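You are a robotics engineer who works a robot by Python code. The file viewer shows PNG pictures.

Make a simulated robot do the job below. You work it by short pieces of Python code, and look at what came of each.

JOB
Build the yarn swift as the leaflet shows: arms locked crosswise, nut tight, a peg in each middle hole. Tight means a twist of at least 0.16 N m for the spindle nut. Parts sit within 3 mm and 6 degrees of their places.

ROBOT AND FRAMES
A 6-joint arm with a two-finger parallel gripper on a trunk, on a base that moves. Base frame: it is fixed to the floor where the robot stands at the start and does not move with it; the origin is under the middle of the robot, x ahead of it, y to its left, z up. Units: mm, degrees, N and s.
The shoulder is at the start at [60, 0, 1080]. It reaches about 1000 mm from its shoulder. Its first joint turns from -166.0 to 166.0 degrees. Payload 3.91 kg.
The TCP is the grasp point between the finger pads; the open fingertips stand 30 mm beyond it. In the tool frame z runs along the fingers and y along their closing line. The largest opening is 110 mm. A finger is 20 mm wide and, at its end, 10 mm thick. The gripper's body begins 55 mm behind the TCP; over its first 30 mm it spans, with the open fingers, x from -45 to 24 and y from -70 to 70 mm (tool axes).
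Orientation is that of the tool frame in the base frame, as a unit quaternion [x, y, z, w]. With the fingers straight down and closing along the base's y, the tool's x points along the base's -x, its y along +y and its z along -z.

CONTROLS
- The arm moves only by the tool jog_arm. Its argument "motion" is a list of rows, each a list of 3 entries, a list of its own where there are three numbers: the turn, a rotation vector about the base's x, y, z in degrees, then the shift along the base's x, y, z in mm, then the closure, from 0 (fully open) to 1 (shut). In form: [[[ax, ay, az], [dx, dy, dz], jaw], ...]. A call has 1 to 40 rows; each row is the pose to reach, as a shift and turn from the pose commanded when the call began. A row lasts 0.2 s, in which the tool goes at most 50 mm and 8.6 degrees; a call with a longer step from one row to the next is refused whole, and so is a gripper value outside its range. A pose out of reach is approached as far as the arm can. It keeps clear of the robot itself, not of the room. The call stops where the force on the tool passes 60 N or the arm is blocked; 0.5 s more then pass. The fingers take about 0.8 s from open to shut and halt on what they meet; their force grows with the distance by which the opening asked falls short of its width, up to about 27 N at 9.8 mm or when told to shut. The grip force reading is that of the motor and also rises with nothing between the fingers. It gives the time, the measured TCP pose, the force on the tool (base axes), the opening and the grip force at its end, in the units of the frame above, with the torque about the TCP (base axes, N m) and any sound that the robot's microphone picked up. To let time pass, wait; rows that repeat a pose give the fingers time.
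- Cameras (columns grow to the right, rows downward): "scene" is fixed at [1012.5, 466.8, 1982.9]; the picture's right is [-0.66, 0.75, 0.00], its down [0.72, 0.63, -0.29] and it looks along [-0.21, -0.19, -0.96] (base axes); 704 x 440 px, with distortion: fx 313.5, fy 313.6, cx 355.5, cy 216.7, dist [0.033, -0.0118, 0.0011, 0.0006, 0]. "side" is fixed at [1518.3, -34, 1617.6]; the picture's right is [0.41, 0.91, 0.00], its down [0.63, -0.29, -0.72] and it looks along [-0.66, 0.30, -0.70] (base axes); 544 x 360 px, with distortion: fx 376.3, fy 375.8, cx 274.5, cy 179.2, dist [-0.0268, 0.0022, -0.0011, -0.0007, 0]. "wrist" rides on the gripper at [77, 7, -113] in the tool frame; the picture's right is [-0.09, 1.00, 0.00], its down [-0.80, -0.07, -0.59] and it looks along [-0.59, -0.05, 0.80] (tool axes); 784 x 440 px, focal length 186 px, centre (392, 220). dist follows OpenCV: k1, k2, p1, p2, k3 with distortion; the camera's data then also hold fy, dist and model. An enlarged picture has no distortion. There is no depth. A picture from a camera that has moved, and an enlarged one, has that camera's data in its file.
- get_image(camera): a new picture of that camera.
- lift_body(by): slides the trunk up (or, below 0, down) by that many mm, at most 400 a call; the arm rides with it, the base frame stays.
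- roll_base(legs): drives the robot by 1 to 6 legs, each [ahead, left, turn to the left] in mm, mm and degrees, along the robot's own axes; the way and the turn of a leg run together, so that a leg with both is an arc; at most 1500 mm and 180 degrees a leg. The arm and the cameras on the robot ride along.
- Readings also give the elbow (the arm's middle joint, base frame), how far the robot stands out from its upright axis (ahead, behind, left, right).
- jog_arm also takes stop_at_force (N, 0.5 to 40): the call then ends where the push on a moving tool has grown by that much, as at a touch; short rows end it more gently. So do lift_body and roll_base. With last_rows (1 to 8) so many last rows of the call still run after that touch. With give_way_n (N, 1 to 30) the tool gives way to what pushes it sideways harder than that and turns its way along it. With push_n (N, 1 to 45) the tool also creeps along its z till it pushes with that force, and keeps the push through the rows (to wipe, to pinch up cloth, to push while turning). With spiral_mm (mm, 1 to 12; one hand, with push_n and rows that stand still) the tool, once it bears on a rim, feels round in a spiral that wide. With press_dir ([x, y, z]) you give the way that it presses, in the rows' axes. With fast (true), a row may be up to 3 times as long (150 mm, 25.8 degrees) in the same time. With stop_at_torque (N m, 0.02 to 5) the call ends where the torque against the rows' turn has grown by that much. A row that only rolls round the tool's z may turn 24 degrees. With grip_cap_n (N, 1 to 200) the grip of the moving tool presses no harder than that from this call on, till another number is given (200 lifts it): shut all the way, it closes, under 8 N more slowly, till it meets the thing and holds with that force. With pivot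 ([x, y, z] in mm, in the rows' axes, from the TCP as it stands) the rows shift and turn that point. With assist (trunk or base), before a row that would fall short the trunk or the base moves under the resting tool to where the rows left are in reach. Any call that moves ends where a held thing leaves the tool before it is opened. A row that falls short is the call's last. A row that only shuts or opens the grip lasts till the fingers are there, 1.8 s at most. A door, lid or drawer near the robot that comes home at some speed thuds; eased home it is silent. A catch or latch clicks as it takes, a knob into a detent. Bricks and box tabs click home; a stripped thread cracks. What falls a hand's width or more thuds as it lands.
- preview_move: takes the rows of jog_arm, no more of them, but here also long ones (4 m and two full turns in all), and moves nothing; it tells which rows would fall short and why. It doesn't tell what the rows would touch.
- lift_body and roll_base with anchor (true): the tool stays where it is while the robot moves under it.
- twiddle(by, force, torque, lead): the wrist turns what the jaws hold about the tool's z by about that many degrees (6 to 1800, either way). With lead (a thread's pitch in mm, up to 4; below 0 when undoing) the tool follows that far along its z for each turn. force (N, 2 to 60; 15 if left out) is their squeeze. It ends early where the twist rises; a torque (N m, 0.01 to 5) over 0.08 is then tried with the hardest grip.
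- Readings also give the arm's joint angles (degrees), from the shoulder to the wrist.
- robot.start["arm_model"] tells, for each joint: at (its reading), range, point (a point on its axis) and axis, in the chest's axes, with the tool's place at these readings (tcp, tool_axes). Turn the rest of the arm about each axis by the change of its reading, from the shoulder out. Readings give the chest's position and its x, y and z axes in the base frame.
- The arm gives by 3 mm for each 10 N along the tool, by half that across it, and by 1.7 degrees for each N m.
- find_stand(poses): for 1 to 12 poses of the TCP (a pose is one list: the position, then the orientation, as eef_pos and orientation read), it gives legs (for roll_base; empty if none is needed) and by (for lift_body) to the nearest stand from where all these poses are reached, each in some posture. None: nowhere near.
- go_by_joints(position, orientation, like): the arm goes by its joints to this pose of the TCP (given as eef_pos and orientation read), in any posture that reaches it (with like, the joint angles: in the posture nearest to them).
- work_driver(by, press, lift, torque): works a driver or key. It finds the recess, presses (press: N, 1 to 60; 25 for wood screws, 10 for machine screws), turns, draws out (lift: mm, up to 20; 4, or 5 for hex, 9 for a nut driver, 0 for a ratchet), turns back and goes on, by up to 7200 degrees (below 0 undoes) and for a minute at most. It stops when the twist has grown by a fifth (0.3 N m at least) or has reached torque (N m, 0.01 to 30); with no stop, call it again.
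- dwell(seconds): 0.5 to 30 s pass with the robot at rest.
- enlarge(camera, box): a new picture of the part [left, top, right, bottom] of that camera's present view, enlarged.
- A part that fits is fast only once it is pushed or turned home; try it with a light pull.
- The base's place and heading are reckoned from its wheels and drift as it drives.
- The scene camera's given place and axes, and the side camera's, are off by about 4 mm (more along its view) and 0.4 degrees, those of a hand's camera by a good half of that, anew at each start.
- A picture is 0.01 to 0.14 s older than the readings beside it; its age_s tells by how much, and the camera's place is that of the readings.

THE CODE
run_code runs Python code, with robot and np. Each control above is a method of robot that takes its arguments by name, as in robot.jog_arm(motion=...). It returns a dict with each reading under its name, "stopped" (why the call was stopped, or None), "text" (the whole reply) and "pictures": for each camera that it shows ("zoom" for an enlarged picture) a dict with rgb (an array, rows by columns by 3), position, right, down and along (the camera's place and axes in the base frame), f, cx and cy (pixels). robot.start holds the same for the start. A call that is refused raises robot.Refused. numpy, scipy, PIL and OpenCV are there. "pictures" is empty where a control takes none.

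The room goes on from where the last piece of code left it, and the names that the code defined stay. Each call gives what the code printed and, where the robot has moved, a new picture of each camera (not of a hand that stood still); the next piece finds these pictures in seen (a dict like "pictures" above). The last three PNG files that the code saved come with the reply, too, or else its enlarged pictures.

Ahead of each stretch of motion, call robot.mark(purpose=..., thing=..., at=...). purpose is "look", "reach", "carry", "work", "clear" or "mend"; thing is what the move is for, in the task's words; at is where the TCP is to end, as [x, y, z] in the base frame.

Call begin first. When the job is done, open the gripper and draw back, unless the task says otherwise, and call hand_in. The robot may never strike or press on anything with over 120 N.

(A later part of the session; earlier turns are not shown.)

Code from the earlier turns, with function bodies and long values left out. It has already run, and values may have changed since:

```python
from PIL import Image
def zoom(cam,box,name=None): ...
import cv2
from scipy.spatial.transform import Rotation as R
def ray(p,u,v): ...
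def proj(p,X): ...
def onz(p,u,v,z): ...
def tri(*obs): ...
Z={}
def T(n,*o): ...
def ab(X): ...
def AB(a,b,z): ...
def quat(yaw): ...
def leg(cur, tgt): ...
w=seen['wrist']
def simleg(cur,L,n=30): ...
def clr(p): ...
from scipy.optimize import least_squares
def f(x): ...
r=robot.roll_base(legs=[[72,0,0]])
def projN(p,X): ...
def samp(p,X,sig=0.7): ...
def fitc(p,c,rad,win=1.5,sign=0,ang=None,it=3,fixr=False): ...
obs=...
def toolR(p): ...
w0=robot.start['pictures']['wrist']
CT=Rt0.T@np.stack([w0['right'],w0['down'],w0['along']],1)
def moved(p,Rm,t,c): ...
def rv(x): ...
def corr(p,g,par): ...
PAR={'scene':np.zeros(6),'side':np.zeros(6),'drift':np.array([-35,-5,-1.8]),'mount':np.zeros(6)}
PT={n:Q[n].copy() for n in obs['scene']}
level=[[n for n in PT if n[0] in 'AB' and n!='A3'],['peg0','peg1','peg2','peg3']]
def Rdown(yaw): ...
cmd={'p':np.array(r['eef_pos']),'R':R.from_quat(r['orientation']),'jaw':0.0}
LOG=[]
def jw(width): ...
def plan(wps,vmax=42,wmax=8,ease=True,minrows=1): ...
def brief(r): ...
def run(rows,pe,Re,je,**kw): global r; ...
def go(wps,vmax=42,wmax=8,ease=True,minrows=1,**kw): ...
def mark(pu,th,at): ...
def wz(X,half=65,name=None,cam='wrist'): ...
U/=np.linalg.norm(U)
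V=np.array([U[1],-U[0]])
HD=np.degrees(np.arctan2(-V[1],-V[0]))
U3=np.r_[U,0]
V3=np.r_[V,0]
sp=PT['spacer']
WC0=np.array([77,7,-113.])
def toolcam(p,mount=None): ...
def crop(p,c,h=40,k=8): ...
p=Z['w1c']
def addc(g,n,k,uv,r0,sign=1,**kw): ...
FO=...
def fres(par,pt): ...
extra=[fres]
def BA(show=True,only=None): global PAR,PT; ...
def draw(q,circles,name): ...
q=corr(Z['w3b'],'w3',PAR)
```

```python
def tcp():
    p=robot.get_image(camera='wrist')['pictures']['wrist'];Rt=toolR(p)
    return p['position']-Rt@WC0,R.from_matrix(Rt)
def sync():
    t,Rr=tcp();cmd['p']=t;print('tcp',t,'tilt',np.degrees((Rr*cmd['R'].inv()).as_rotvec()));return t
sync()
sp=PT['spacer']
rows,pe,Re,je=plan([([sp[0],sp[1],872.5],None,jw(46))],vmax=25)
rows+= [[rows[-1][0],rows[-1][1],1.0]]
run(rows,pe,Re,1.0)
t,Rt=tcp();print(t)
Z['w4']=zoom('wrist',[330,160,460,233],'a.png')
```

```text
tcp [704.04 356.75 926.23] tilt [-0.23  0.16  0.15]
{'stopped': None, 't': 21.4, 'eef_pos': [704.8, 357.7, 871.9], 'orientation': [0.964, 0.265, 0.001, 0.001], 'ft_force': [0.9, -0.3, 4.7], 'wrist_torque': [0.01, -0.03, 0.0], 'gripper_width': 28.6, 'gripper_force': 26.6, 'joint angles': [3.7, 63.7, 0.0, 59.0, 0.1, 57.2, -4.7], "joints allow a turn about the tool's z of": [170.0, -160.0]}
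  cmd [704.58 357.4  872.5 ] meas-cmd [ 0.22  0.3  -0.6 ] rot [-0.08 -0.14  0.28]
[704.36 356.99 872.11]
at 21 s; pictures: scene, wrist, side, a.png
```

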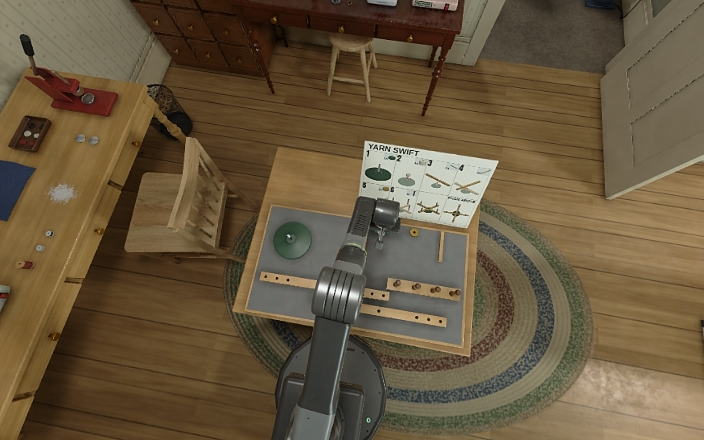

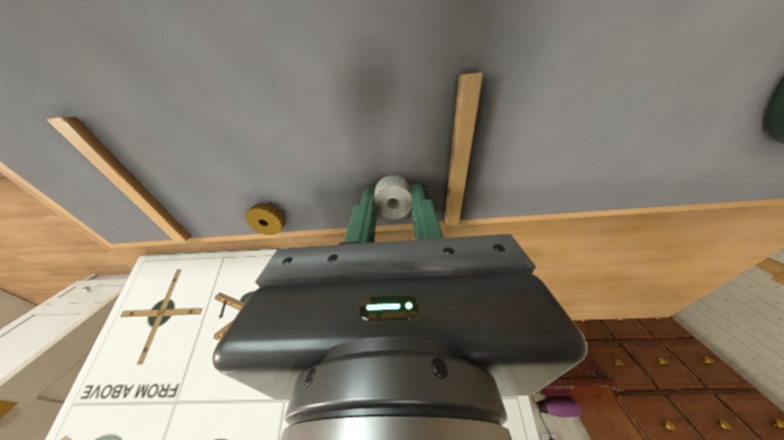

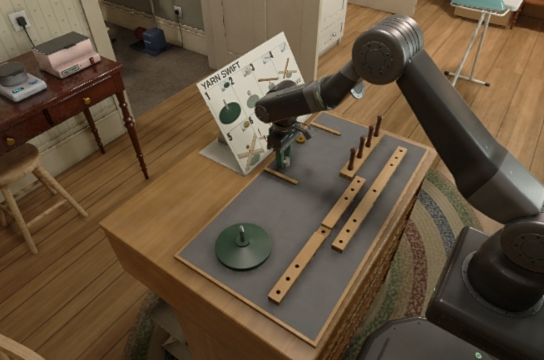

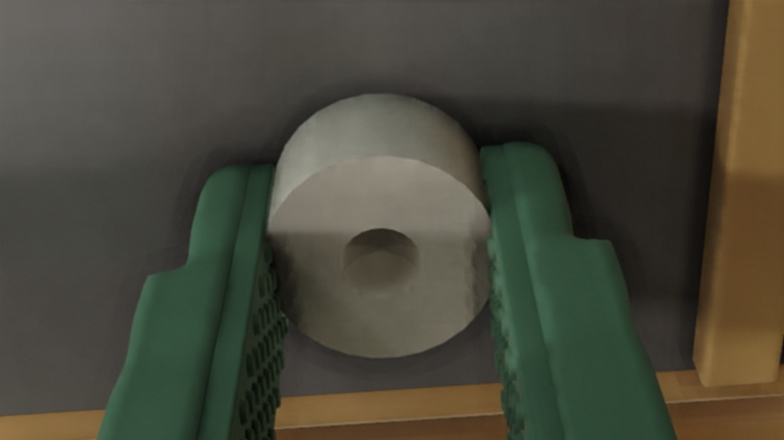

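```python
Z['w4b']=wz(PT['nut']);addc('w4','nut','w4b',None,4.3) if PAR.setdefault('w4',np.zeros(6)) is not None else 0
def inhand(k,uv,z,r0,**kw):
    q=toolcam(Z[k]);return fitc(q,onz(q,*uv,z),r0,**kw)
print(inhand('w4',(380,258),14.5,16,ang=np.r_[-60:61:4,120:241:4]))
s_=PT['spin']
mark("carry","spacer",[s_[0],s_[1],901])
p0=cmd['p']
go([(p0+[0,0,30],None,None),(p0+[45,-45,95],None,None),([s_[0]-35,s_[1]+35,1003],None,None),([s_[0],s_[1],1000],None,None)])
sync()
Z['w5']=zoom('wrist',[330,150,460,223],'a.png')
Z['d5']=wz(s_+[0,0,25],half=45,name='b.png',cam='side')
```

```text
w4 nut [630.91 454.7  851.59] 4.34 0.021
Traceback (most recent call last):
  File "code24", line 5, in <module>
    print(inhand('w4',(380,258),14.5,16,ang=np.r_[-60:61:4,120:241:4]))
          ~~~~~~^^^^^^^^^^^^^^^^^^^^^^^^^^^^^^^^^^^^^^^^^^^^^^^^^^^^^^
  File "code24", line 4, in inhand
    q=toolcam(Z[k]);return fitc(q,onz(q,*uv,z),r0,**kw)
                           ~~~~^^^^^^^^^^^^^^^^^^^^^^^^
  File "code18", line 14, in fitc
    I=samp(p,c+e[:,None,:]*rr[None,:,None])
  File "code18", line 7, in samp
    uv=projN(p,X); im=p['rgb'].astype(float)
                      ~^^^^^^^
KeyError: 'rgb'
at 21 s; pictures: 052_zoom.png
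```

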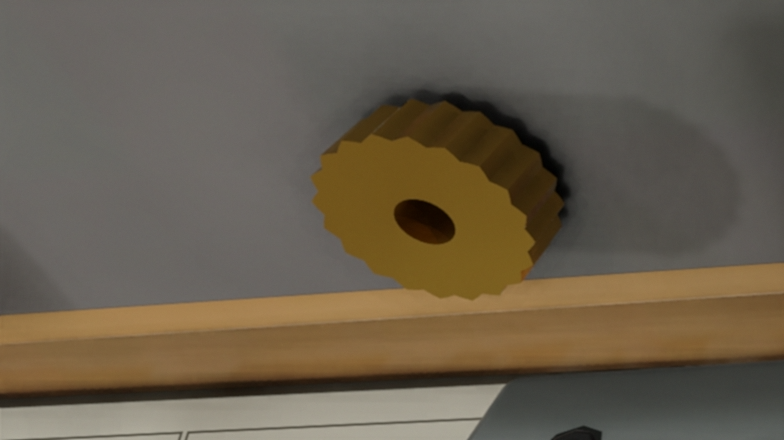

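```python
def inhand(k,uv,z,r0,**kw):
    q=toolcam(Z[k]);q['rgb']=Z[k]['rgb'];return fitc(q,onz(q,*uv,z),r0,**kw)
print(inhand('w4',(380,258),14.5,16,ang=np.r_[-60:61:4,120:241:4]))
s_=PT['spin']
mark("carry","spacer",[s_[0],s_[1],901])
p0=cmd['p']
go([(p0+[0,0,30],None,None),(p0+[45,-45,95],None,None),([s_[0]-35,s_[1]+35,1003],None,None),([s_[0],s_[1],1000],None,None)])
sync()
Z['w5']=zoom('wrist',[330,150,460,223],'a.png')
Z['d5']=wz(s_+[0,0,25],half=45,name='b.png',cam='side')
```

```text
(array([ 0.94,  0.15, 14.5 ]), np.float64(16.02888812570419), 0.026468286591732948)
{'stopped': None, 't': 24.6, 'eef_pos': [939.6, 124.6, 998.4], 'orientation': [0.964, 0.265, 0.001, 0.0], 'ft_force': [0.1, 0.9, -0.5], 'wrist_torque': [0.02, 0.04, 0.01], 'gripper_width': 28.6, 'gripper_force': 26.7, 'joint angles': [-27.6, 47.0, 0.0, 69.4, 0.1, 63.5, 26.7], "joints allow a turn about the tool's z of": [140.0, -200.0]}
  cmd [ 940.45  124.56 1000.  ] meas-cmd [-0.85  0.04 -1.6 ] rot [ 0.03 -0.11  0.28]
tcp [940.64 125.7  997.37] tilt [ 0.   -0.11  0.24]
at 25 s; pictures: scene, wrist, side, a.png, b.png
```

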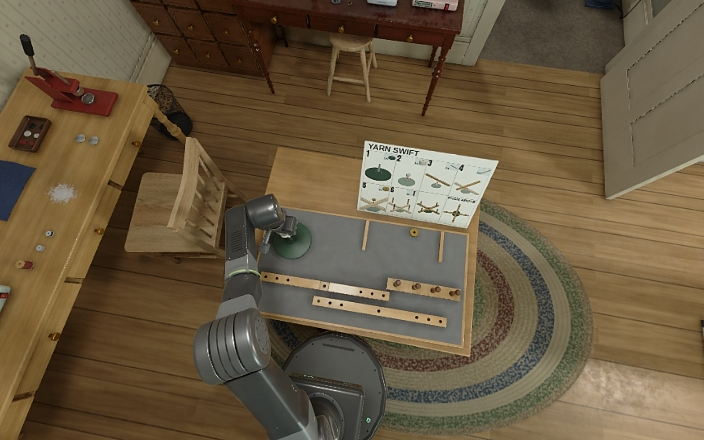

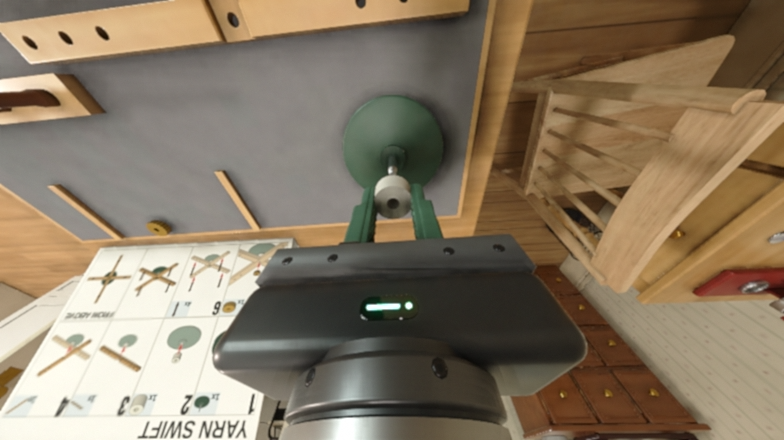

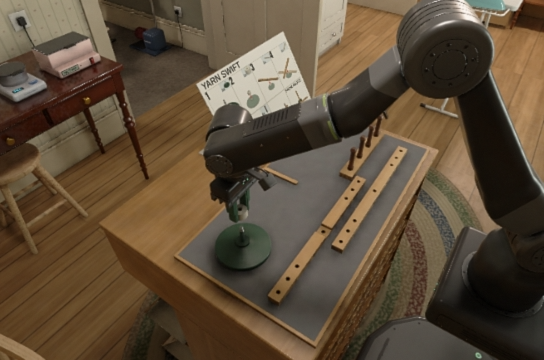

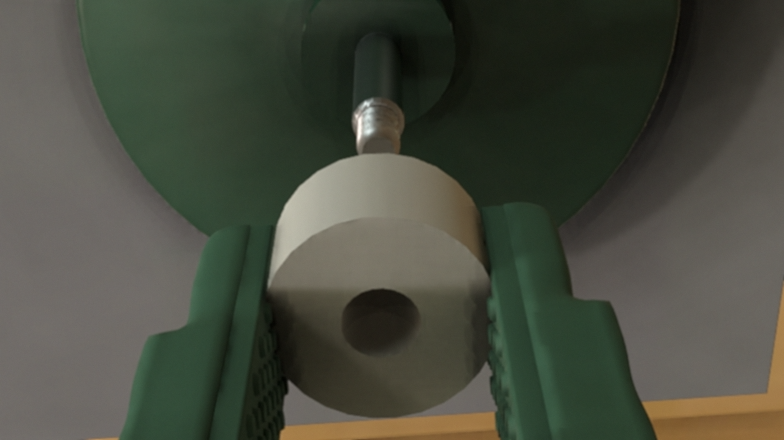

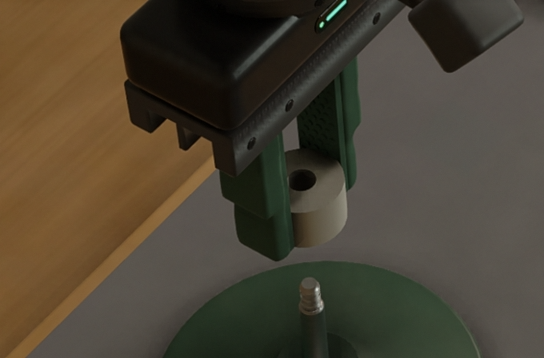

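```python
PAR['w5']=np.zeros(6)
PT['collar']=PT['spin']-[0,0,54.3]
Z['w5b']=zoom('wrist',[330,115,460,188])
for g,k,uv in (('scene','sb',(317.5,211)),('side','db',(266.5,151)),('w2','w2b',(425,340)),('w5','w5b',None)):
    addc(g,'collar',k,uv,16.5,sign=0,win=2)
PT['held5']=cmd['p']+cmd['R'].apply([0.94,0.15,14.5])
addc('w5','held5','w5',(380,321),16,sign=0,ang=np.r_[-30:91:4,150:271:4])
addc('side','held5','d5',(302.5,180),5.4)
Z['w5c']=wz(PT['A3'],half=50);addc('w5','A3','w5c',None,5.5)
Z['w5d']=wz(PT['A5'],half=65);addc('w5','A5','w5d',None,5.2);addc('w5','A4','w5d',None,5.2);addc('w5','A6','w5d',None,5.2)
Z['w5e']=wz(PT['nut'],half=50);addc('w5','nut','w5e',None,4.3)
del obs['w2']['spin']
extra=[fres,lambda par,pt:(pt['spin']-pt['collar'])[:2]/0.1]
BA(only=['spin','collar','held5','spacer','nut','A3','B3','peg0'])
q=corr(Z['w5b'],'w5',PAR);draw(q,[(PT['collar'],16.5),(PT['collar'],5),(PT['spin'],3.2),(PT['spin']-[0,0,16],5)],'a.png')
q=corr(Z['d5'],'side',PAR);draw(q,[(PT['held5'],16),(PT['held5']-[0,0,20],16),(PT['spin'],3.2),(PT['spin']-[0,0,16],5)],'b.png')
q=corr(Z['db'],'side',PAR);draw(q,[(PT['collar'],16.5),(PT['collar'],5),(PT['spin'],3.2),(PT['spin']-[0,0,16],5)],'c.png')
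```

```text
scene collar [940.14 124.28 866.44] 17.03 0.068
side collar [939.78 124.41 866.44] 17.09 0.096
w2 collar [940.02 124.   866.44] 17.07 0.209
w5 collar [939.74 125.5  866.44] 17.08 0.061
w5 held5 [941.56 126.08 982.87] 15.98 0.031
side held5 [941.9  125.09 982.87] 5.35 0.074
w5 A3 [989.07 326.97 845.16] 5.57 0.029
w5 A5 [902.12 473.74 854.31] 5.3 0.069
w5 A4 [922.62 439.11 854.35] 5.27 0.046
w5 A6 [881.67 508.28 854.27] 5.27 0.07
w5 nut [630.61 455.21 851.59] 4.26 0.052
cost 25.045987022963182 147
scene [-0.96 -1.33 -1.73 -0.19 -0.18 -0.34] 
side [ 0.96  1.32 -5.73 -0.16  0.03  0.12] 
drift [-33.27   5.8   -1.49] 
mount [ 3.97 -0.71 -3.46  0.09 -0.12 -0.15] [0.76 0.23 1.38 0.04 0.07 0.07]
w1 [ 0.02 -0.1  -0.33  0.07 -0.   -0.03] 
w2 [-0.3  -0.27  0.2  -0.03 -0.02  0.02] 
fing [ 9.24  0.09 30.18] 
w3 [ 0.24  0.68 -0.25  0.01 -0.01 -0.  ] 
w4 [-0.11  0.07  0.15  0.01  0.    0.  ] 
w5 [ 0.16 -0.33  0.16 -0.02  0.04 -0.  ] 
spin [940.08 125.37 920.54] [0.7  0.61 1.55]
spacer [705.08 357.91 858.25] [0.75 0.52 1.5 ]
nut [631.1  454.72 852.12] [0.81 0.56 1.5 ]
peg0 [825.75 516.28 933.64] [0.76 0.55 1.5 ]
A3 [989.4  326.15 846.14] [0.67 0.53 1.49]
B3 [933.12 526.   855.28] [0.72 0.54 1.5 ]
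collar [940.08 125.34 867.59] [0.7  0.6  1.49]
held5 [942.03 125.92 983.69] [0.78 0.59 1.53]
{('w2', 'peg1'): array([0.12, 0.58]), ('side', 'peg0'): array([0.07, 0.48])}
at 25 s; pictures: a.png, b.png, c.png
```

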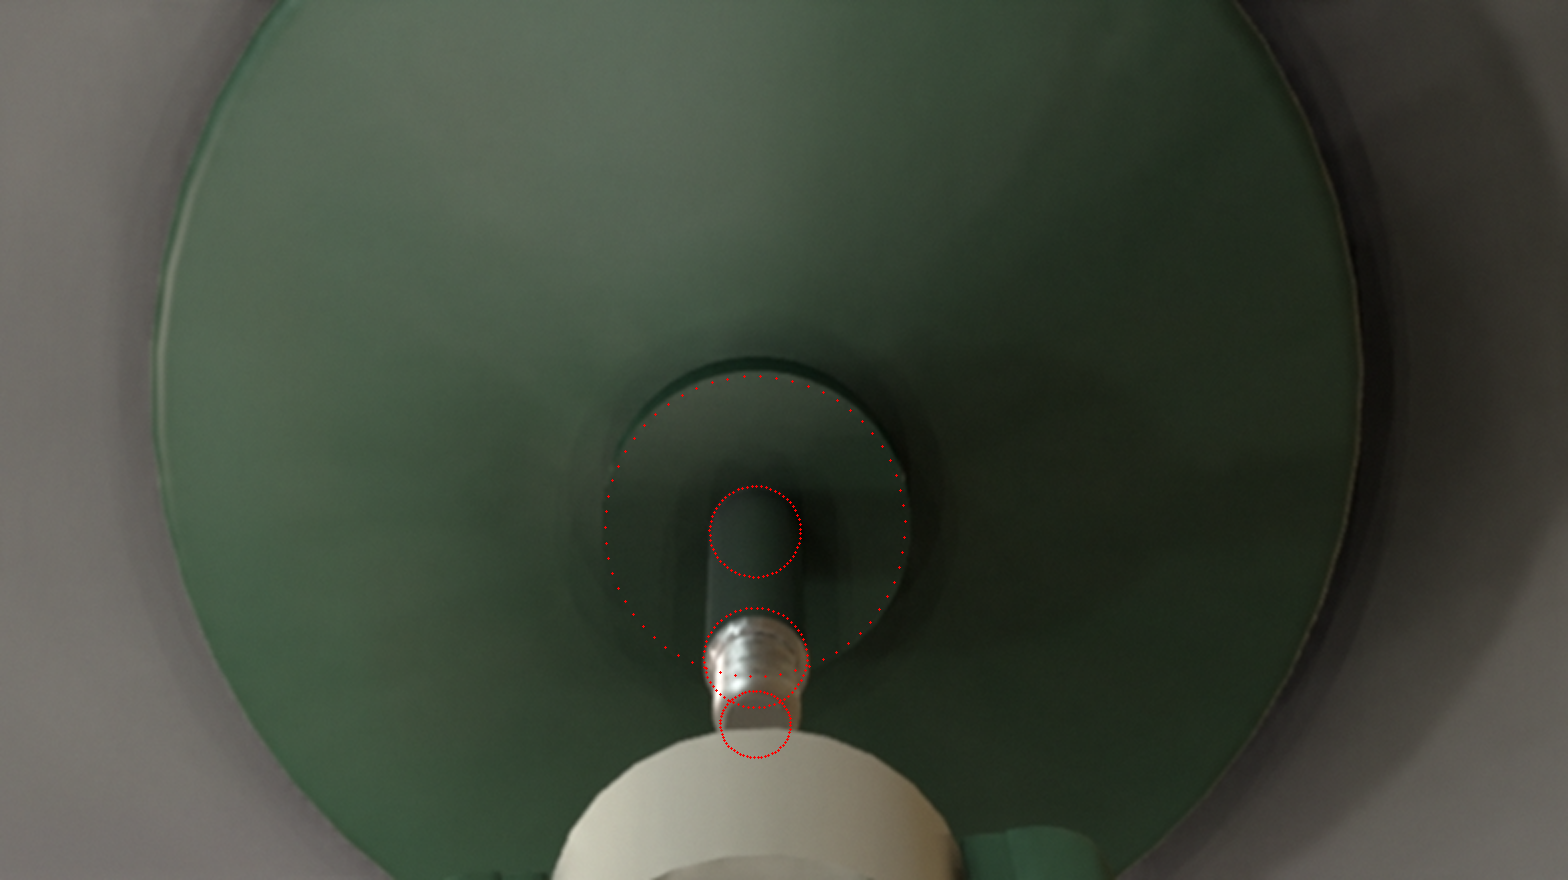

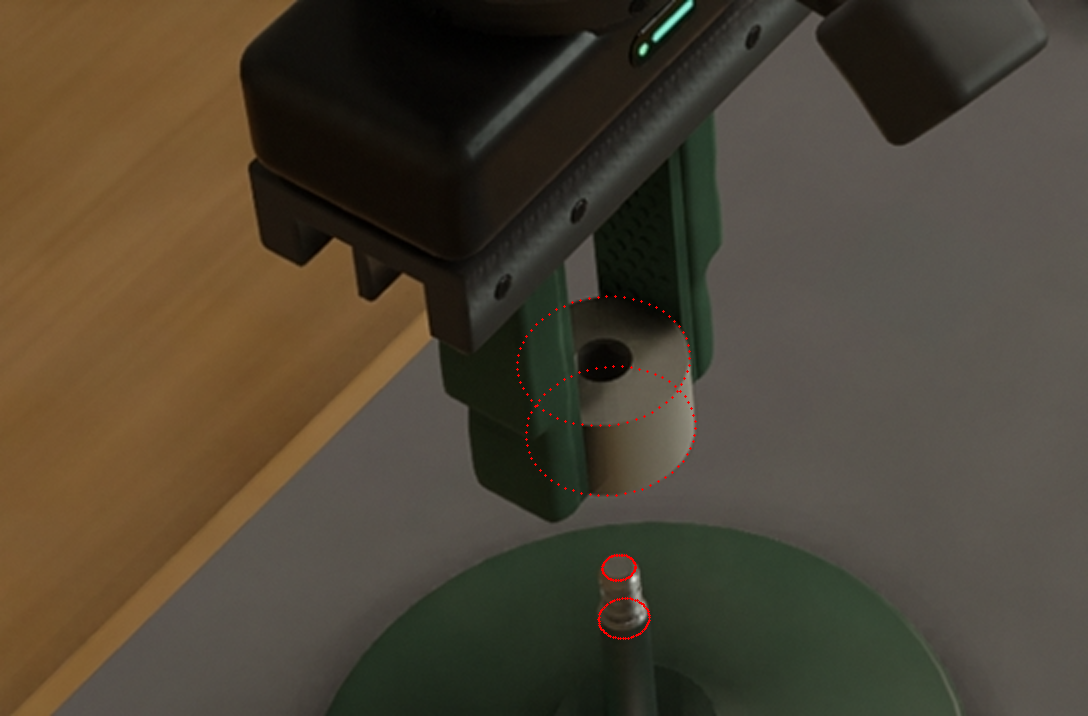

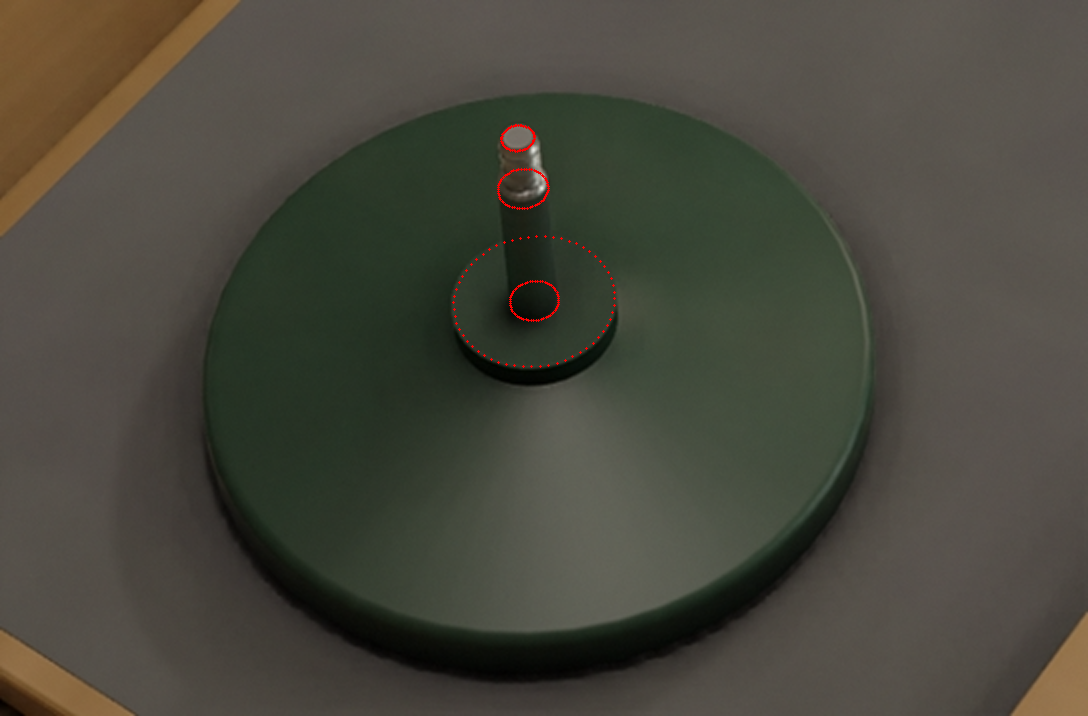

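```python
d=PT['spin']-PT['held5'];tgt=cmd['p']+[d[0],d[1],0]
go([(tgt+[0,0,-36],None,None)],vmax=25)
go([(tgt+[0,0,-97.5],None,None)],vmax=5,ease=False,stop_at_force=6)
print(tcp()[0])
Z['d6']=wz(PT['spin']-[0,0,25],half=45,name='b.png',cam='side')
Z['w6']=zoom('wrist',[330,150,460,223],'a.png')
```

```text
{'stopped': None, 't': 25.7, 'eef_pos': [938.3, 123.6, 962.3], 'orientation': [0.964, 0.265, 0.001, 0.0], 'ft_force': [0.2, 0.6, -0.3], 'wrist_torque': [0.0, -0.02, 0.0], 'gripper_width': 28.6, 'gripper_force': 26.7, 'joint angles': [-27.6, 50.1, 0.0, 70.4, 0.1, 59.6, 26.7], "joints allow a turn about the tool's z of": [140.0, -200.0]}
  cmd [938.69 125.15 961.37] meas-cmd [-0.39 -1.55  0.93] rot [ 0.03 -0.11  0.28]
{'stopped': None, 't': 28.6, 'eef_pos': [938.1, 125.3, 900.8], 'orientation': [0.964, 0.265, 0.001, 0.001], 'ft_force': [1.2, -1.3, -0.8], 'wrist_torque': [-0.02, 0.0, 0.0], 'gripper_width': 28.6, 'gripper_force': 27.2, 'joint angles': [-27.4, 55.3, 0.0, 71.8, 0.2, 52.9, 26.5], "joints allow a turn about the tool's z of": [140.0, -200.0]}
  cmd [938.69 125.15 899.87] meas-cmd [-0.59  0.15  0.93] rot [-0.08 -0.14  0.28]
[938.63 124.61 901.97]
at 29 s; pictures: scene, wrist, side, b.png, a.png
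```

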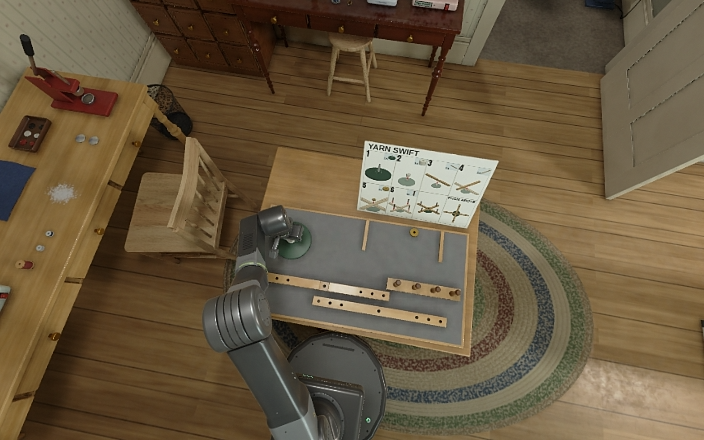

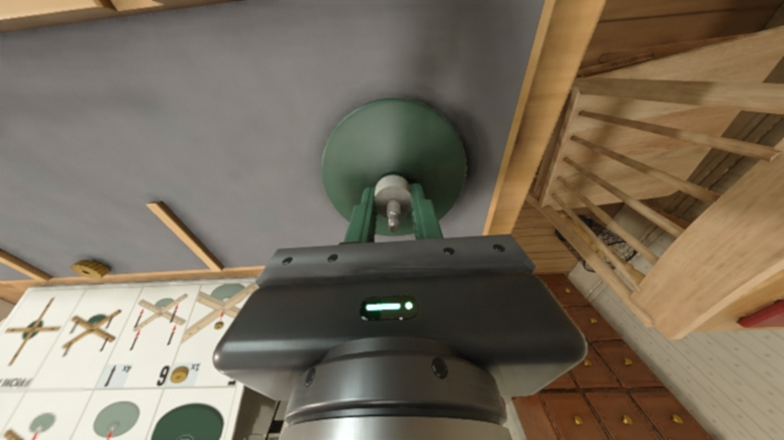

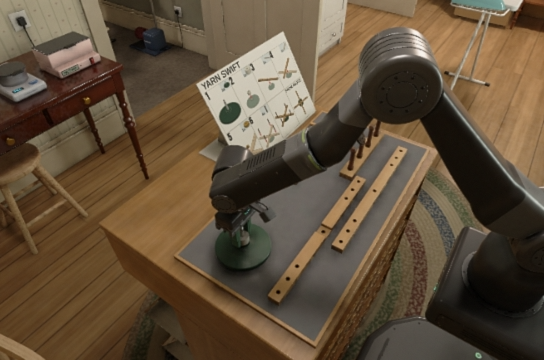

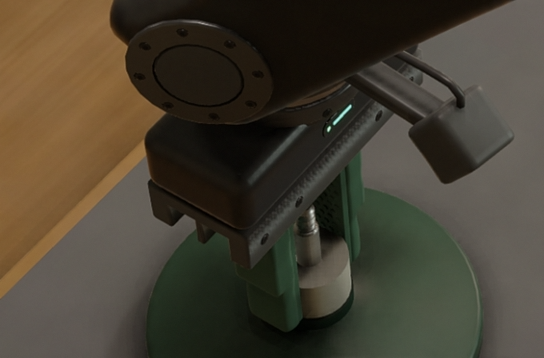

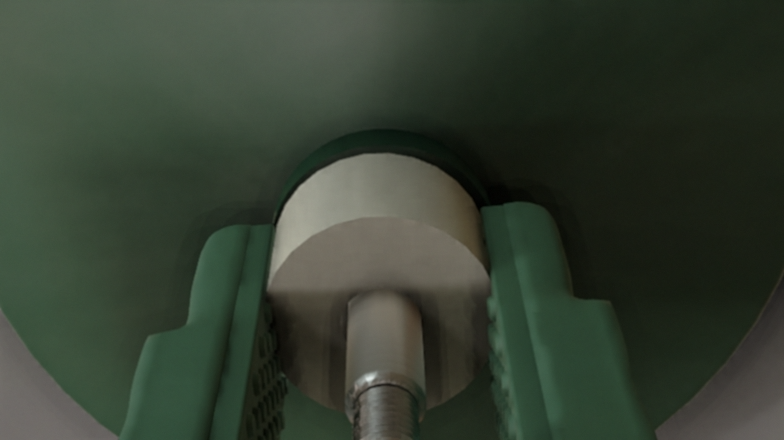

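```python
def sync(w=0.5):
    t,Rr=tcp();m=(t+np.array(r['eef_pos']))/2
    print('cam',t,'eef',r['eef_pos'],'cmd',cmd['p'],'tilt',np.degrees((Rr*cmd['R'].inv()).as_rotvec()))
    cmd['p']=cmd['p']+w*(m-cmd['p']);return cmd['p']
SP=cmd['p'].copy()
p0=cmd['p'].copy()
mark("clear","spacer",p0+[0,0,70])
rows=[[[0,0,0],[0,0,-1],1.0],[[0,0,0],[0,0,-1],jw(44)]]
run(rows,p0+[0,0,-1],cmd['R'],jw(44))
A=PT['A3']
mark("reach","lower arm (notch up)",[A[0],A[1],869.5])
go([(p0+[0,0,68],None,None),(np.r_[(p0[:2]*0.75+A[:2]*0.25),980],Rdown(HD+25),None),([A[0],A[1],925],Rdown(HD+90),jw(43))])
sync()
PAR['w7']=np.zeros(6)
Z['w7a']=wz(A,name='a.png');addc('w7','A3','w7a',None,5.5)
Z['w7b']=wz(PT['B1'],name='b.png')
Z['w7c']=wz(PT['collar']+[0,0,30],name='c.png')
```

```text
{'stopped': None, 't': 29.7, 'eef_pos': [936.7, 126.6, 901.5], 'orientation': [0.964, 0.265, 0.002, 0.0], 'ft_force': [-0.4, -0.7, 0.6], 'wrist_torque': [-0.01, -0.02, 0.04], 'gripper_width': 44.1, 'gripper_force': 0.0, 'joint angles': [-27.4, 55.5, 0.0, 71.8, 0.1, 52.8, 26.4], "joints allow a turn about the tool's z of": [140.0, -200.0]}
  cmd [938.69 125.15 898.87] meas-cmd [-1.99  1.45  2.63] rot [ 0.06 -0.22  0.28]
{'stopped': None, 't': 33.3, 'eef_pos': [988.3, 326.4, 926.0], 'orientation': [0.498, 0.867, 0.001, 0.001], 'ft_force': [-0.8, 1.1, 0.4], 'wrist_torque': [0.0, -0.03, 0.03], 'gripper_width': 44.1, 'gripper_force': 0.1, 'joint angles': [-17.9, 38.0, 0.0, 104.8, 0.3, 37.3, -72.9], "joints allow a turn about the tool's z of": [240.0, -100.0]}
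  cmd [989.4  326.15 925.  ] meas-cmd [-1.1   0.25  1.  ] rot [ 0.04 -0.16 -0.21]
cam [988.91 325.08 928.4 ] eef [988.3, 326.4, 926.0] cmd [989.4  326.15 925.  ] tilt [-0.06 -0.23 -0.13]
w7 A3 [991.3  325.13 846.14] 5.55 0.496
at 33 s; pictures: scene, wrist, side, a.png, b.png, c.png
```

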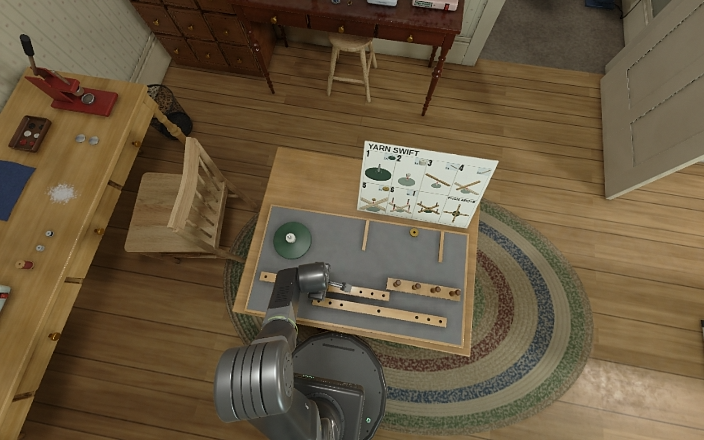

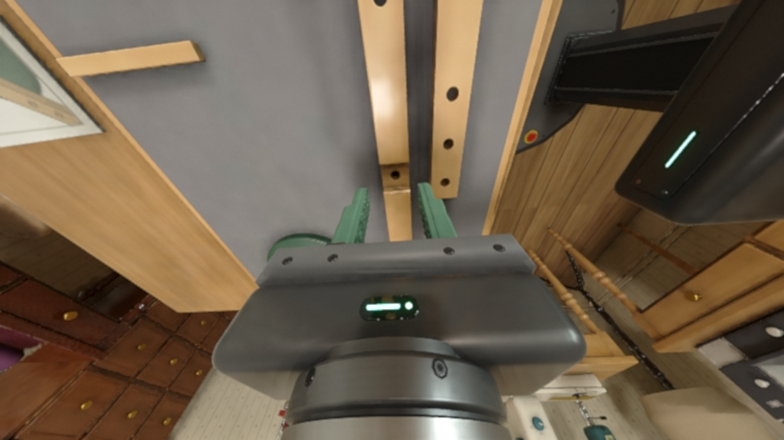

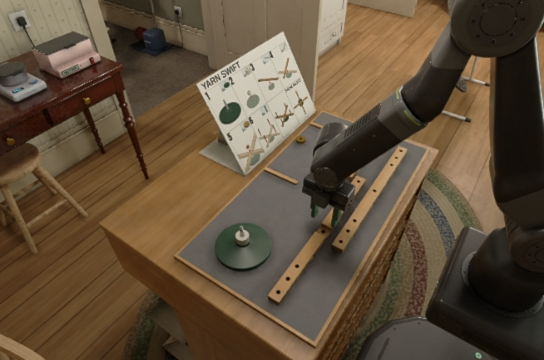

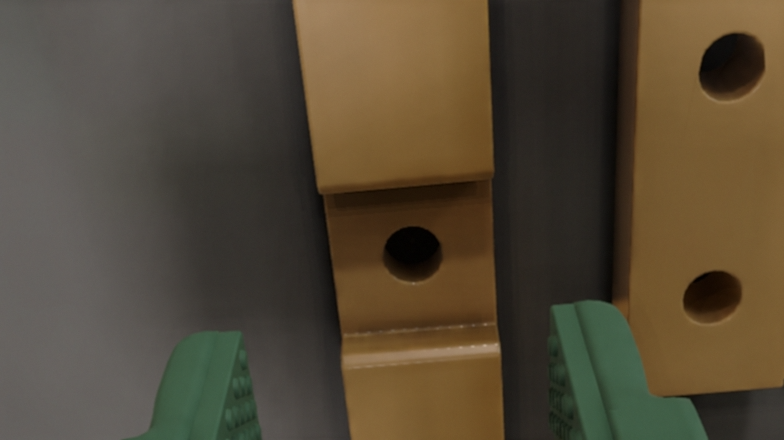

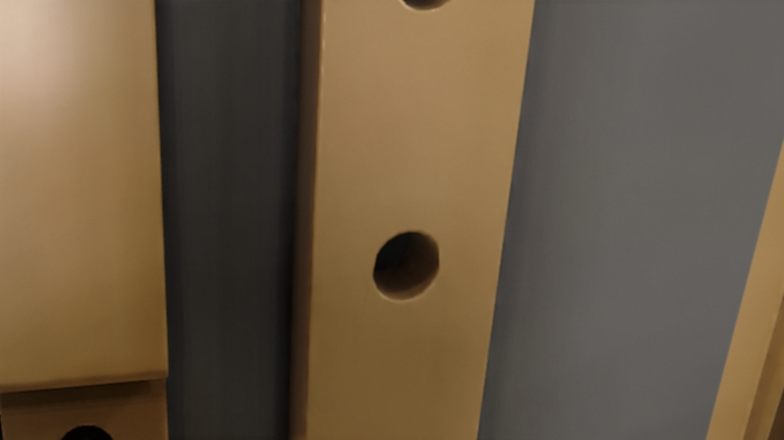

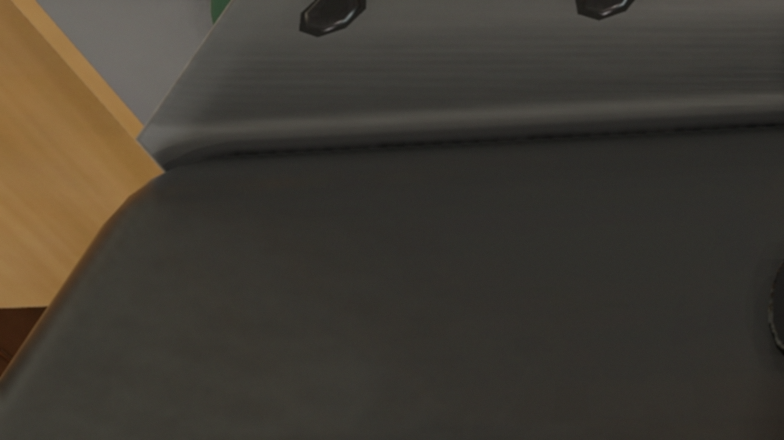

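```python
def camtcp(p): return p['position']-toolR(p)@WC0
PRI={'w2':(np.array([866.7,495.9,1184.9])-camtcp(Z['w2a']))/2,'w3':(np.array([703.8,356.1,926.9])-camtcp(Z['w3a']))/2,
 'w4':(np.array([704.8,357.7,871.9])-camtcp(Z['w4']))/2,'w5':(np.array([939.6,124.6,998.4])-camtcp(Z['w5']))/2,'w7':(np.array(r['eef_pos'])-camtcp(Z['w7a']))/2}
print(PRI)
def BA(show=True,only=None):
    global PAR,PT
    for g in obs:
        if g not in PAR: PAR[g]=np.zeros(6)
    keys=list(PAR);names=list(PT)
    def unpack(x):
        par={};i=0
        for k in keys: par[k]=x[i:i+len(PAR[k])];i+=len(PAR[k])
        return par,{n:x[i+3*j:i+3*j+3] for j,n in enumerate(names)}
    def res(x,det=False):
        par,pt=unpack(x);o=[];D={}
        for g in obs:
            q0=None
            for n,(k,a,b) in obs[g].items():
                if q0 is None: q0=corr(Z[k],g,par)
                q=dict(q0,f=Z[k]['f'],cx=Z[k]['cx'],cy=Z[k]['cy']);e=(projN(q,pt[n])-[a,b])*np.linalg.norm(pt[n]-q['position'])/q['f']
                D[g,n]=e;o.append(e/(0.35 if n[:3] in('peg','spi') and g in('w1','w2','scene','side') else 0.15))
        for k in keys:
            if k in('scene','side'): o.append(par[k]/[4,4,5,.4,.4,.4])
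            elif k=='mount': o.append(par[k]/[2.4,2.4,2.4,.22,.22,.22])
            elif k=='w1': o.append(par[k]/[3,3,1,.1,.1,.3])
            elif k not in('drift','fing'): o.append((par[k]-np.r_[PRI.get(k,np.zeros(3)),0,0,0])/[.65,.65,.65,.1,.1,.1])
        for L in level:
            z=np.array([pt[n][2] for n in L]);o.append((z-z.mean())/0.2)
        for fn in extra: o.append(np.atleast_1d(fn(par,pt)))
        return D if det else np.concatenate(o)
    x0=np.concatenate([PAR[k] for k in keys]+[PT[n] for n in names])
    s=least_squares(res,x0,loss='soft_l1',f_scale=2,x_scale='jac',max_nfev=15)
    PAR,PT=unpack(s.x)
    sd=unpack(np.sqrt(np.diag(np.linalg.pinv(s.jac.T@s.jac))))
    if show:
        print('cost',s.cost,len(s.fun)-len(x0))
        for k in keys: print(k,PAR[k],sd[0][k] if k=='mount' else '')
        for n in names:
            if only is None or n in only: print(n,PT[n],sd[1][n])
        print({k:e for k,e in res(s.x,True).items() if np.abs(e).max()>0.45})
addc('w7','A3','w7a',(412.5,254.5),5.5);addc('w7','B0','w7a',(712.5,297),5.25);addc('w7','B1','w7b',(406,265.5),5.25)
Z['w7c']=wz(PT['B2']);addc('w7','B2','w7c',None,5.25,win=3)
BA(only=['spin','collar','held5','spacer','nut','A3','B3','peg0'])
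print('true tcp',camtcp(Z['w7a'])+PAR['w7'][:3],cmd['p'])
q=corr(Z['w7a'],'w7',PAR)
def drawl(q,pts,name):
    im=cv2.resize(q['rgb'],None,fx=2,fy=2,interpolation=cv2.INTER_CUBIC)
    for uv in projN(q,np.array(pts)): cv2.circle(im,(int(round(2*uv[0]+.5)),int(round(2*uv[1]+.5))),1,(255,0,0),-1)
    Image.fromarray(im).save(name)
A=PT['A3'];zt=PT['A0'][2]
pts=[np.r_[A[:2],z]+t*U3+s*15*V3 for z in (zt,) for s in(-1,1) for t in np.arange(-40,60,2)]+[np.r_[A[:2],z]+s*15.3*U3+t*V3 for z in (zt,A[2]) for s in(-1,1) for t in np.arange(-15,16,1.5)]
B=PT['B0'];pts+=[B+[0,0,dz]+t*U3-15*V3 for dz in(0,-18) for t in np.arange(-20,60,2)]
drawl(q,pts,'a.png')
```

```text
{'w2': array([-0.06, -0.66,  0.45]), 'w3': array([-0.12, -0.33,  0.33]), 'w4': array([ 0.22,  0.35, -0.1 ]), 'w5': array([-0.52, -0.55,  0.52]), 'w7': array([-0.3 ,  0.66, -1.2 ])}
w7 A3 [993.13 323.32 846.14] 5.52 0.049
w7 B0 [1044.52  342.88  855.19] 5.24 0.056
w7 B1 [1023.83  377.67  855.16] 5.29 0.037
w7 B2 [1003.1   412.5   855.23] 5.3 0.027
cost 26.555254438780995 155
scene [-0.9  -1.4  -1.48 -0.18 -0.19 -0.34] 
side [ 1.05  1.21 -5.53 -0.15  0.02  0.12] 
drift [-33.2    5.7   -1.53] 
mount [ 4.22 -0.7  -3.42  0.09 -0.09 -0.11] [0.7  0.28 1.3  0.07 0.1  0.1 ]
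w1 [ 0.07 -0.55  0.09  0.07 -0.   -0.03] 
w2 [-0.37 -0.73  0.6  -0.03 -0.03  0.02] 
fing [ 9.32  0.18 30.67] 
w3 [ 0.29  0.5  -0.01  0.02 -0.01  0.  ] 
w4 [-0.24  0.03  0.23  0.01  0.01  0.03] 
w5 [ 0.1  -0.66  0.58 -0.04  0.07 -0.  ] 
w7 [-2.6   1.27 -1.96  0.03  0.03 -0.04] 
spin [940.27 125.23 920.82] [0.75 0.71 1.53]
spacer [705.46 357.92 858.49] [0.76 0.59 1.52]
nut [631.58 454.75 852.41] [0.86 0.67 1.52]
peg0 [826.18 516.16 933.96] [0.75 0.6  1.47]
A3 [989.74 325.94 846.51] [0.65 0.58 1.49]
B3 [933.57 525.83 855.62] [0.71 0.59 1.5 ]
collar [940.27 125.2  867.86] [0.75 0.7  1.49]
held5 [942.19 125.77 983.93] [0.84 0.7  1.51]
{('w2', 'peg1'): array([0.11, 0.53]), ('side', 'peg0'): array([0.05, 0.47])}
true tcp [986.3  326.35 926.45] [989.   325.95 926.1 ]
at 33 s; pictures: a.png
```

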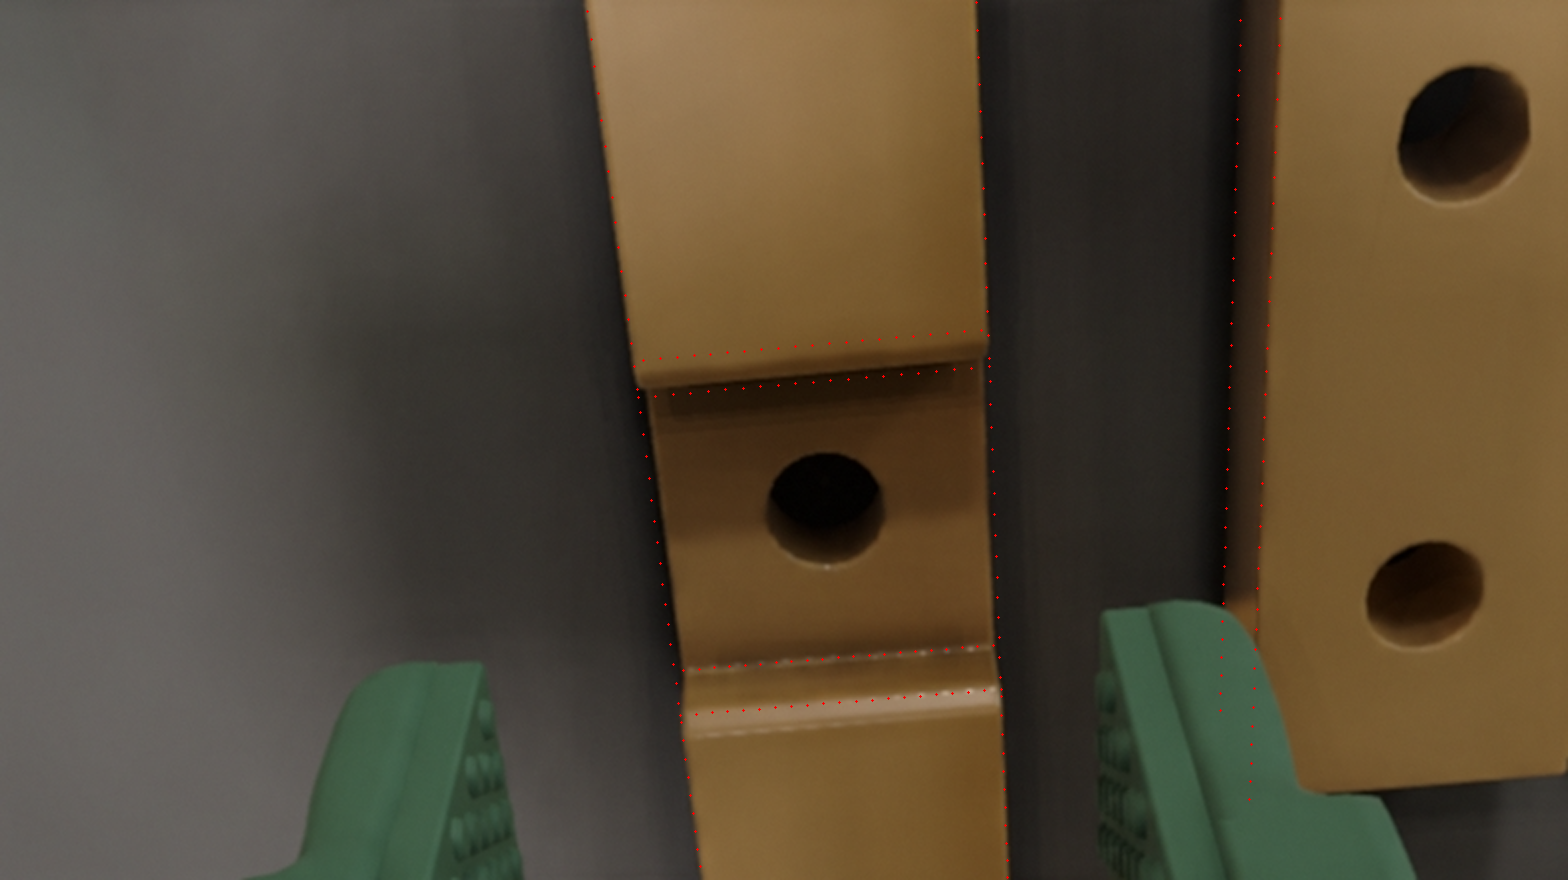

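```python
true=camtcp(Z['w7a'])+PAR['w7'][:3]
d=np.r_[A[:2],871.0]-true
tgt=cmd['p']+d
go([(cmd['p']+[d[0],d[1],-30],None,None),(tgt,None,None)],vmax=22)
print(tcp()[0])
Z['w8']=zoom('wrist',[330,150,460,223],'a.png')
```

```text
{'stopped': None, 't': 34.9, 'eef_pos': [992.0, 325.1, 872.7], 'orientation': [0.499, 0.867, 0.001, 0.001], 'ft_force': [0.8, -0.1, 0.2], 'wrist_torque': [-0.02, -0.01, 0.0], 'gripper_width': 44.1, 'gripper_force': 0.0, 'joint angles': [-18.3, 45.4, 0.0, 105.7, 0.3, 29.0, -72.5], "joints allow a turn about the tool's z of": [240.0, -100.0]}
  cmd [992.44 325.53 870.66] meas-cmd [-0.44 -0.43  2.04] rot [ 0.04 -0.16 -0.31]
[991.87 324.27 873.29]
at 35 s; pictures: scene, wrist, side, a.png
```

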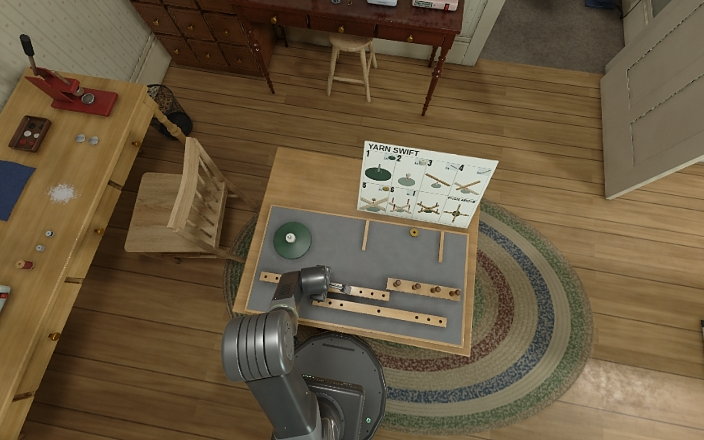

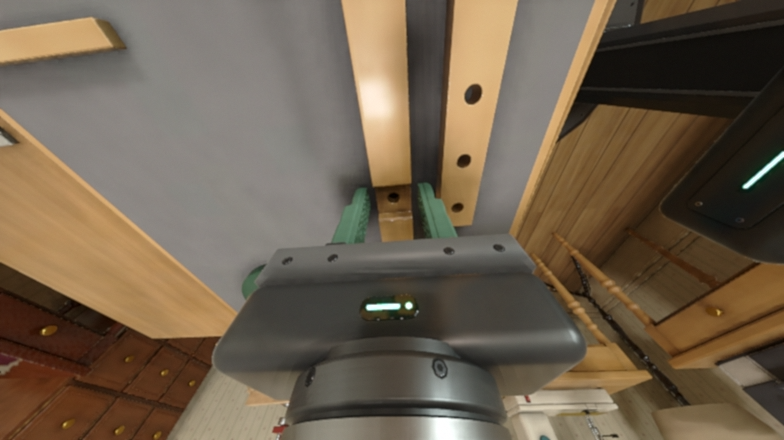

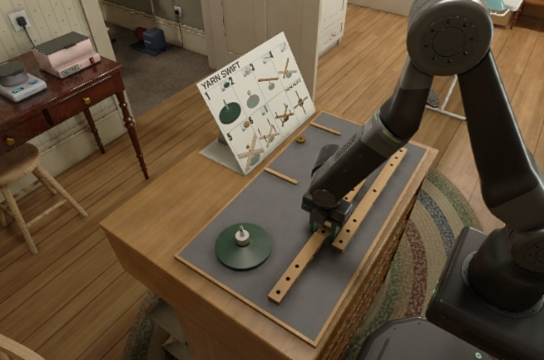

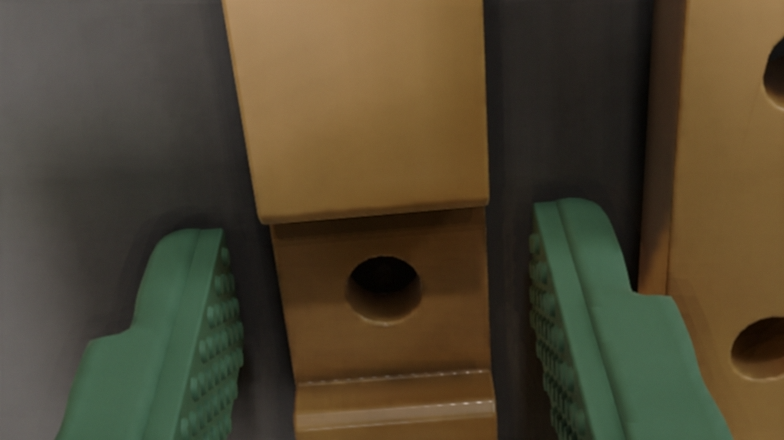

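```python
def view(g,items,half=65):
    PAR[g]=PAR[list(obs)[-1]].copy() if list(obs)[-1] in PAR else np.zeros(6)
    for n,r0 in items:
        k=g+n;Z[k]=wz(PT[n],half=half)
        addc(g,n,k,None,r0,win=3,it=4)
    PRI[g]=(np.array(r['eef_pos'])-camtcp(Z[k]))/2
    return k
k=view('w8',[('A3',5.5),('B0',5.25),('B1',5.25),('B2',5.25)])
BA(only=['spin','collar','nut','A3','B3'])
true=camtcp(Z[k])+PAR['w8'][:3];print(true,PT['A3']-true)
```

```text
w8 A3 [989.49 326.35 846.51] 5.44 0.042
w8 B0 [1039.9   345.51  855.55] 5.15 0.042
w8 B1 [1019.72  379.73  855.53] 5.21 0.054
w8 B2 [999.37 413.94 855.56] 5.2 0.031
cost 23.513343325712267 163
scene [-0.98 -1.7   0.47 -0.14 -0.29 -0.36] 
side [ 0.98  1.7  -2.74 -0.11 -0.06  0.1 ] 
drift [-33.6    5.64  -1.6 ] 
mount [ 5.24 -0.62 -6.14  0.09  0.01  0.  ] [0.5  0.27 1.02 0.06 0.09 0.1 ]
w1 [ 0.2  -1.15  0.32  0.06 -0.   -0.  ] 
w2 [-0.21 -1.18  0.71 -0.04 -0.03  0.05] 
fing [ 9.47  0.7  30.28] 
w3 [ 0.76  0.58  0.04  0.03 -0.01  0.  ] 
w4 [-0.03  0.28  0.12  0.01  0.01  0.01] 
w5 [-0.14 -0.68  0.78 -0.03  0.06  0.02] 
w7 [-0.54  0.57 -1.42  0.01 -0.   -0.03] 
w8 [-0.45  0.49 -0.62  0.01 -0.   -0.03] 
spin [941.34 126.05 923.97] [0.51 0.59 1.25]
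nut [633.63 455.62 855.39] [0.64 0.59 1.25]
A3 [991.08 326.43 849.91] [0.37 0.44 1.17]
B3 [935.29 526.14 859.04] [0.46 0.47 1.18]
collar [941.34 126.03 871.01] [0.5  0.59 1.19]
{('w2', 'peg1'): array([0.12, 0.55]), ('side', 'peg0'): array([0.05, 0.47])}
[991.42 324.76 872.66] [ -0.34   1.67 -22.75]
at 35 s; pictures: 092_zoom.png, 094_zoom.png, 096_zoom.png
```

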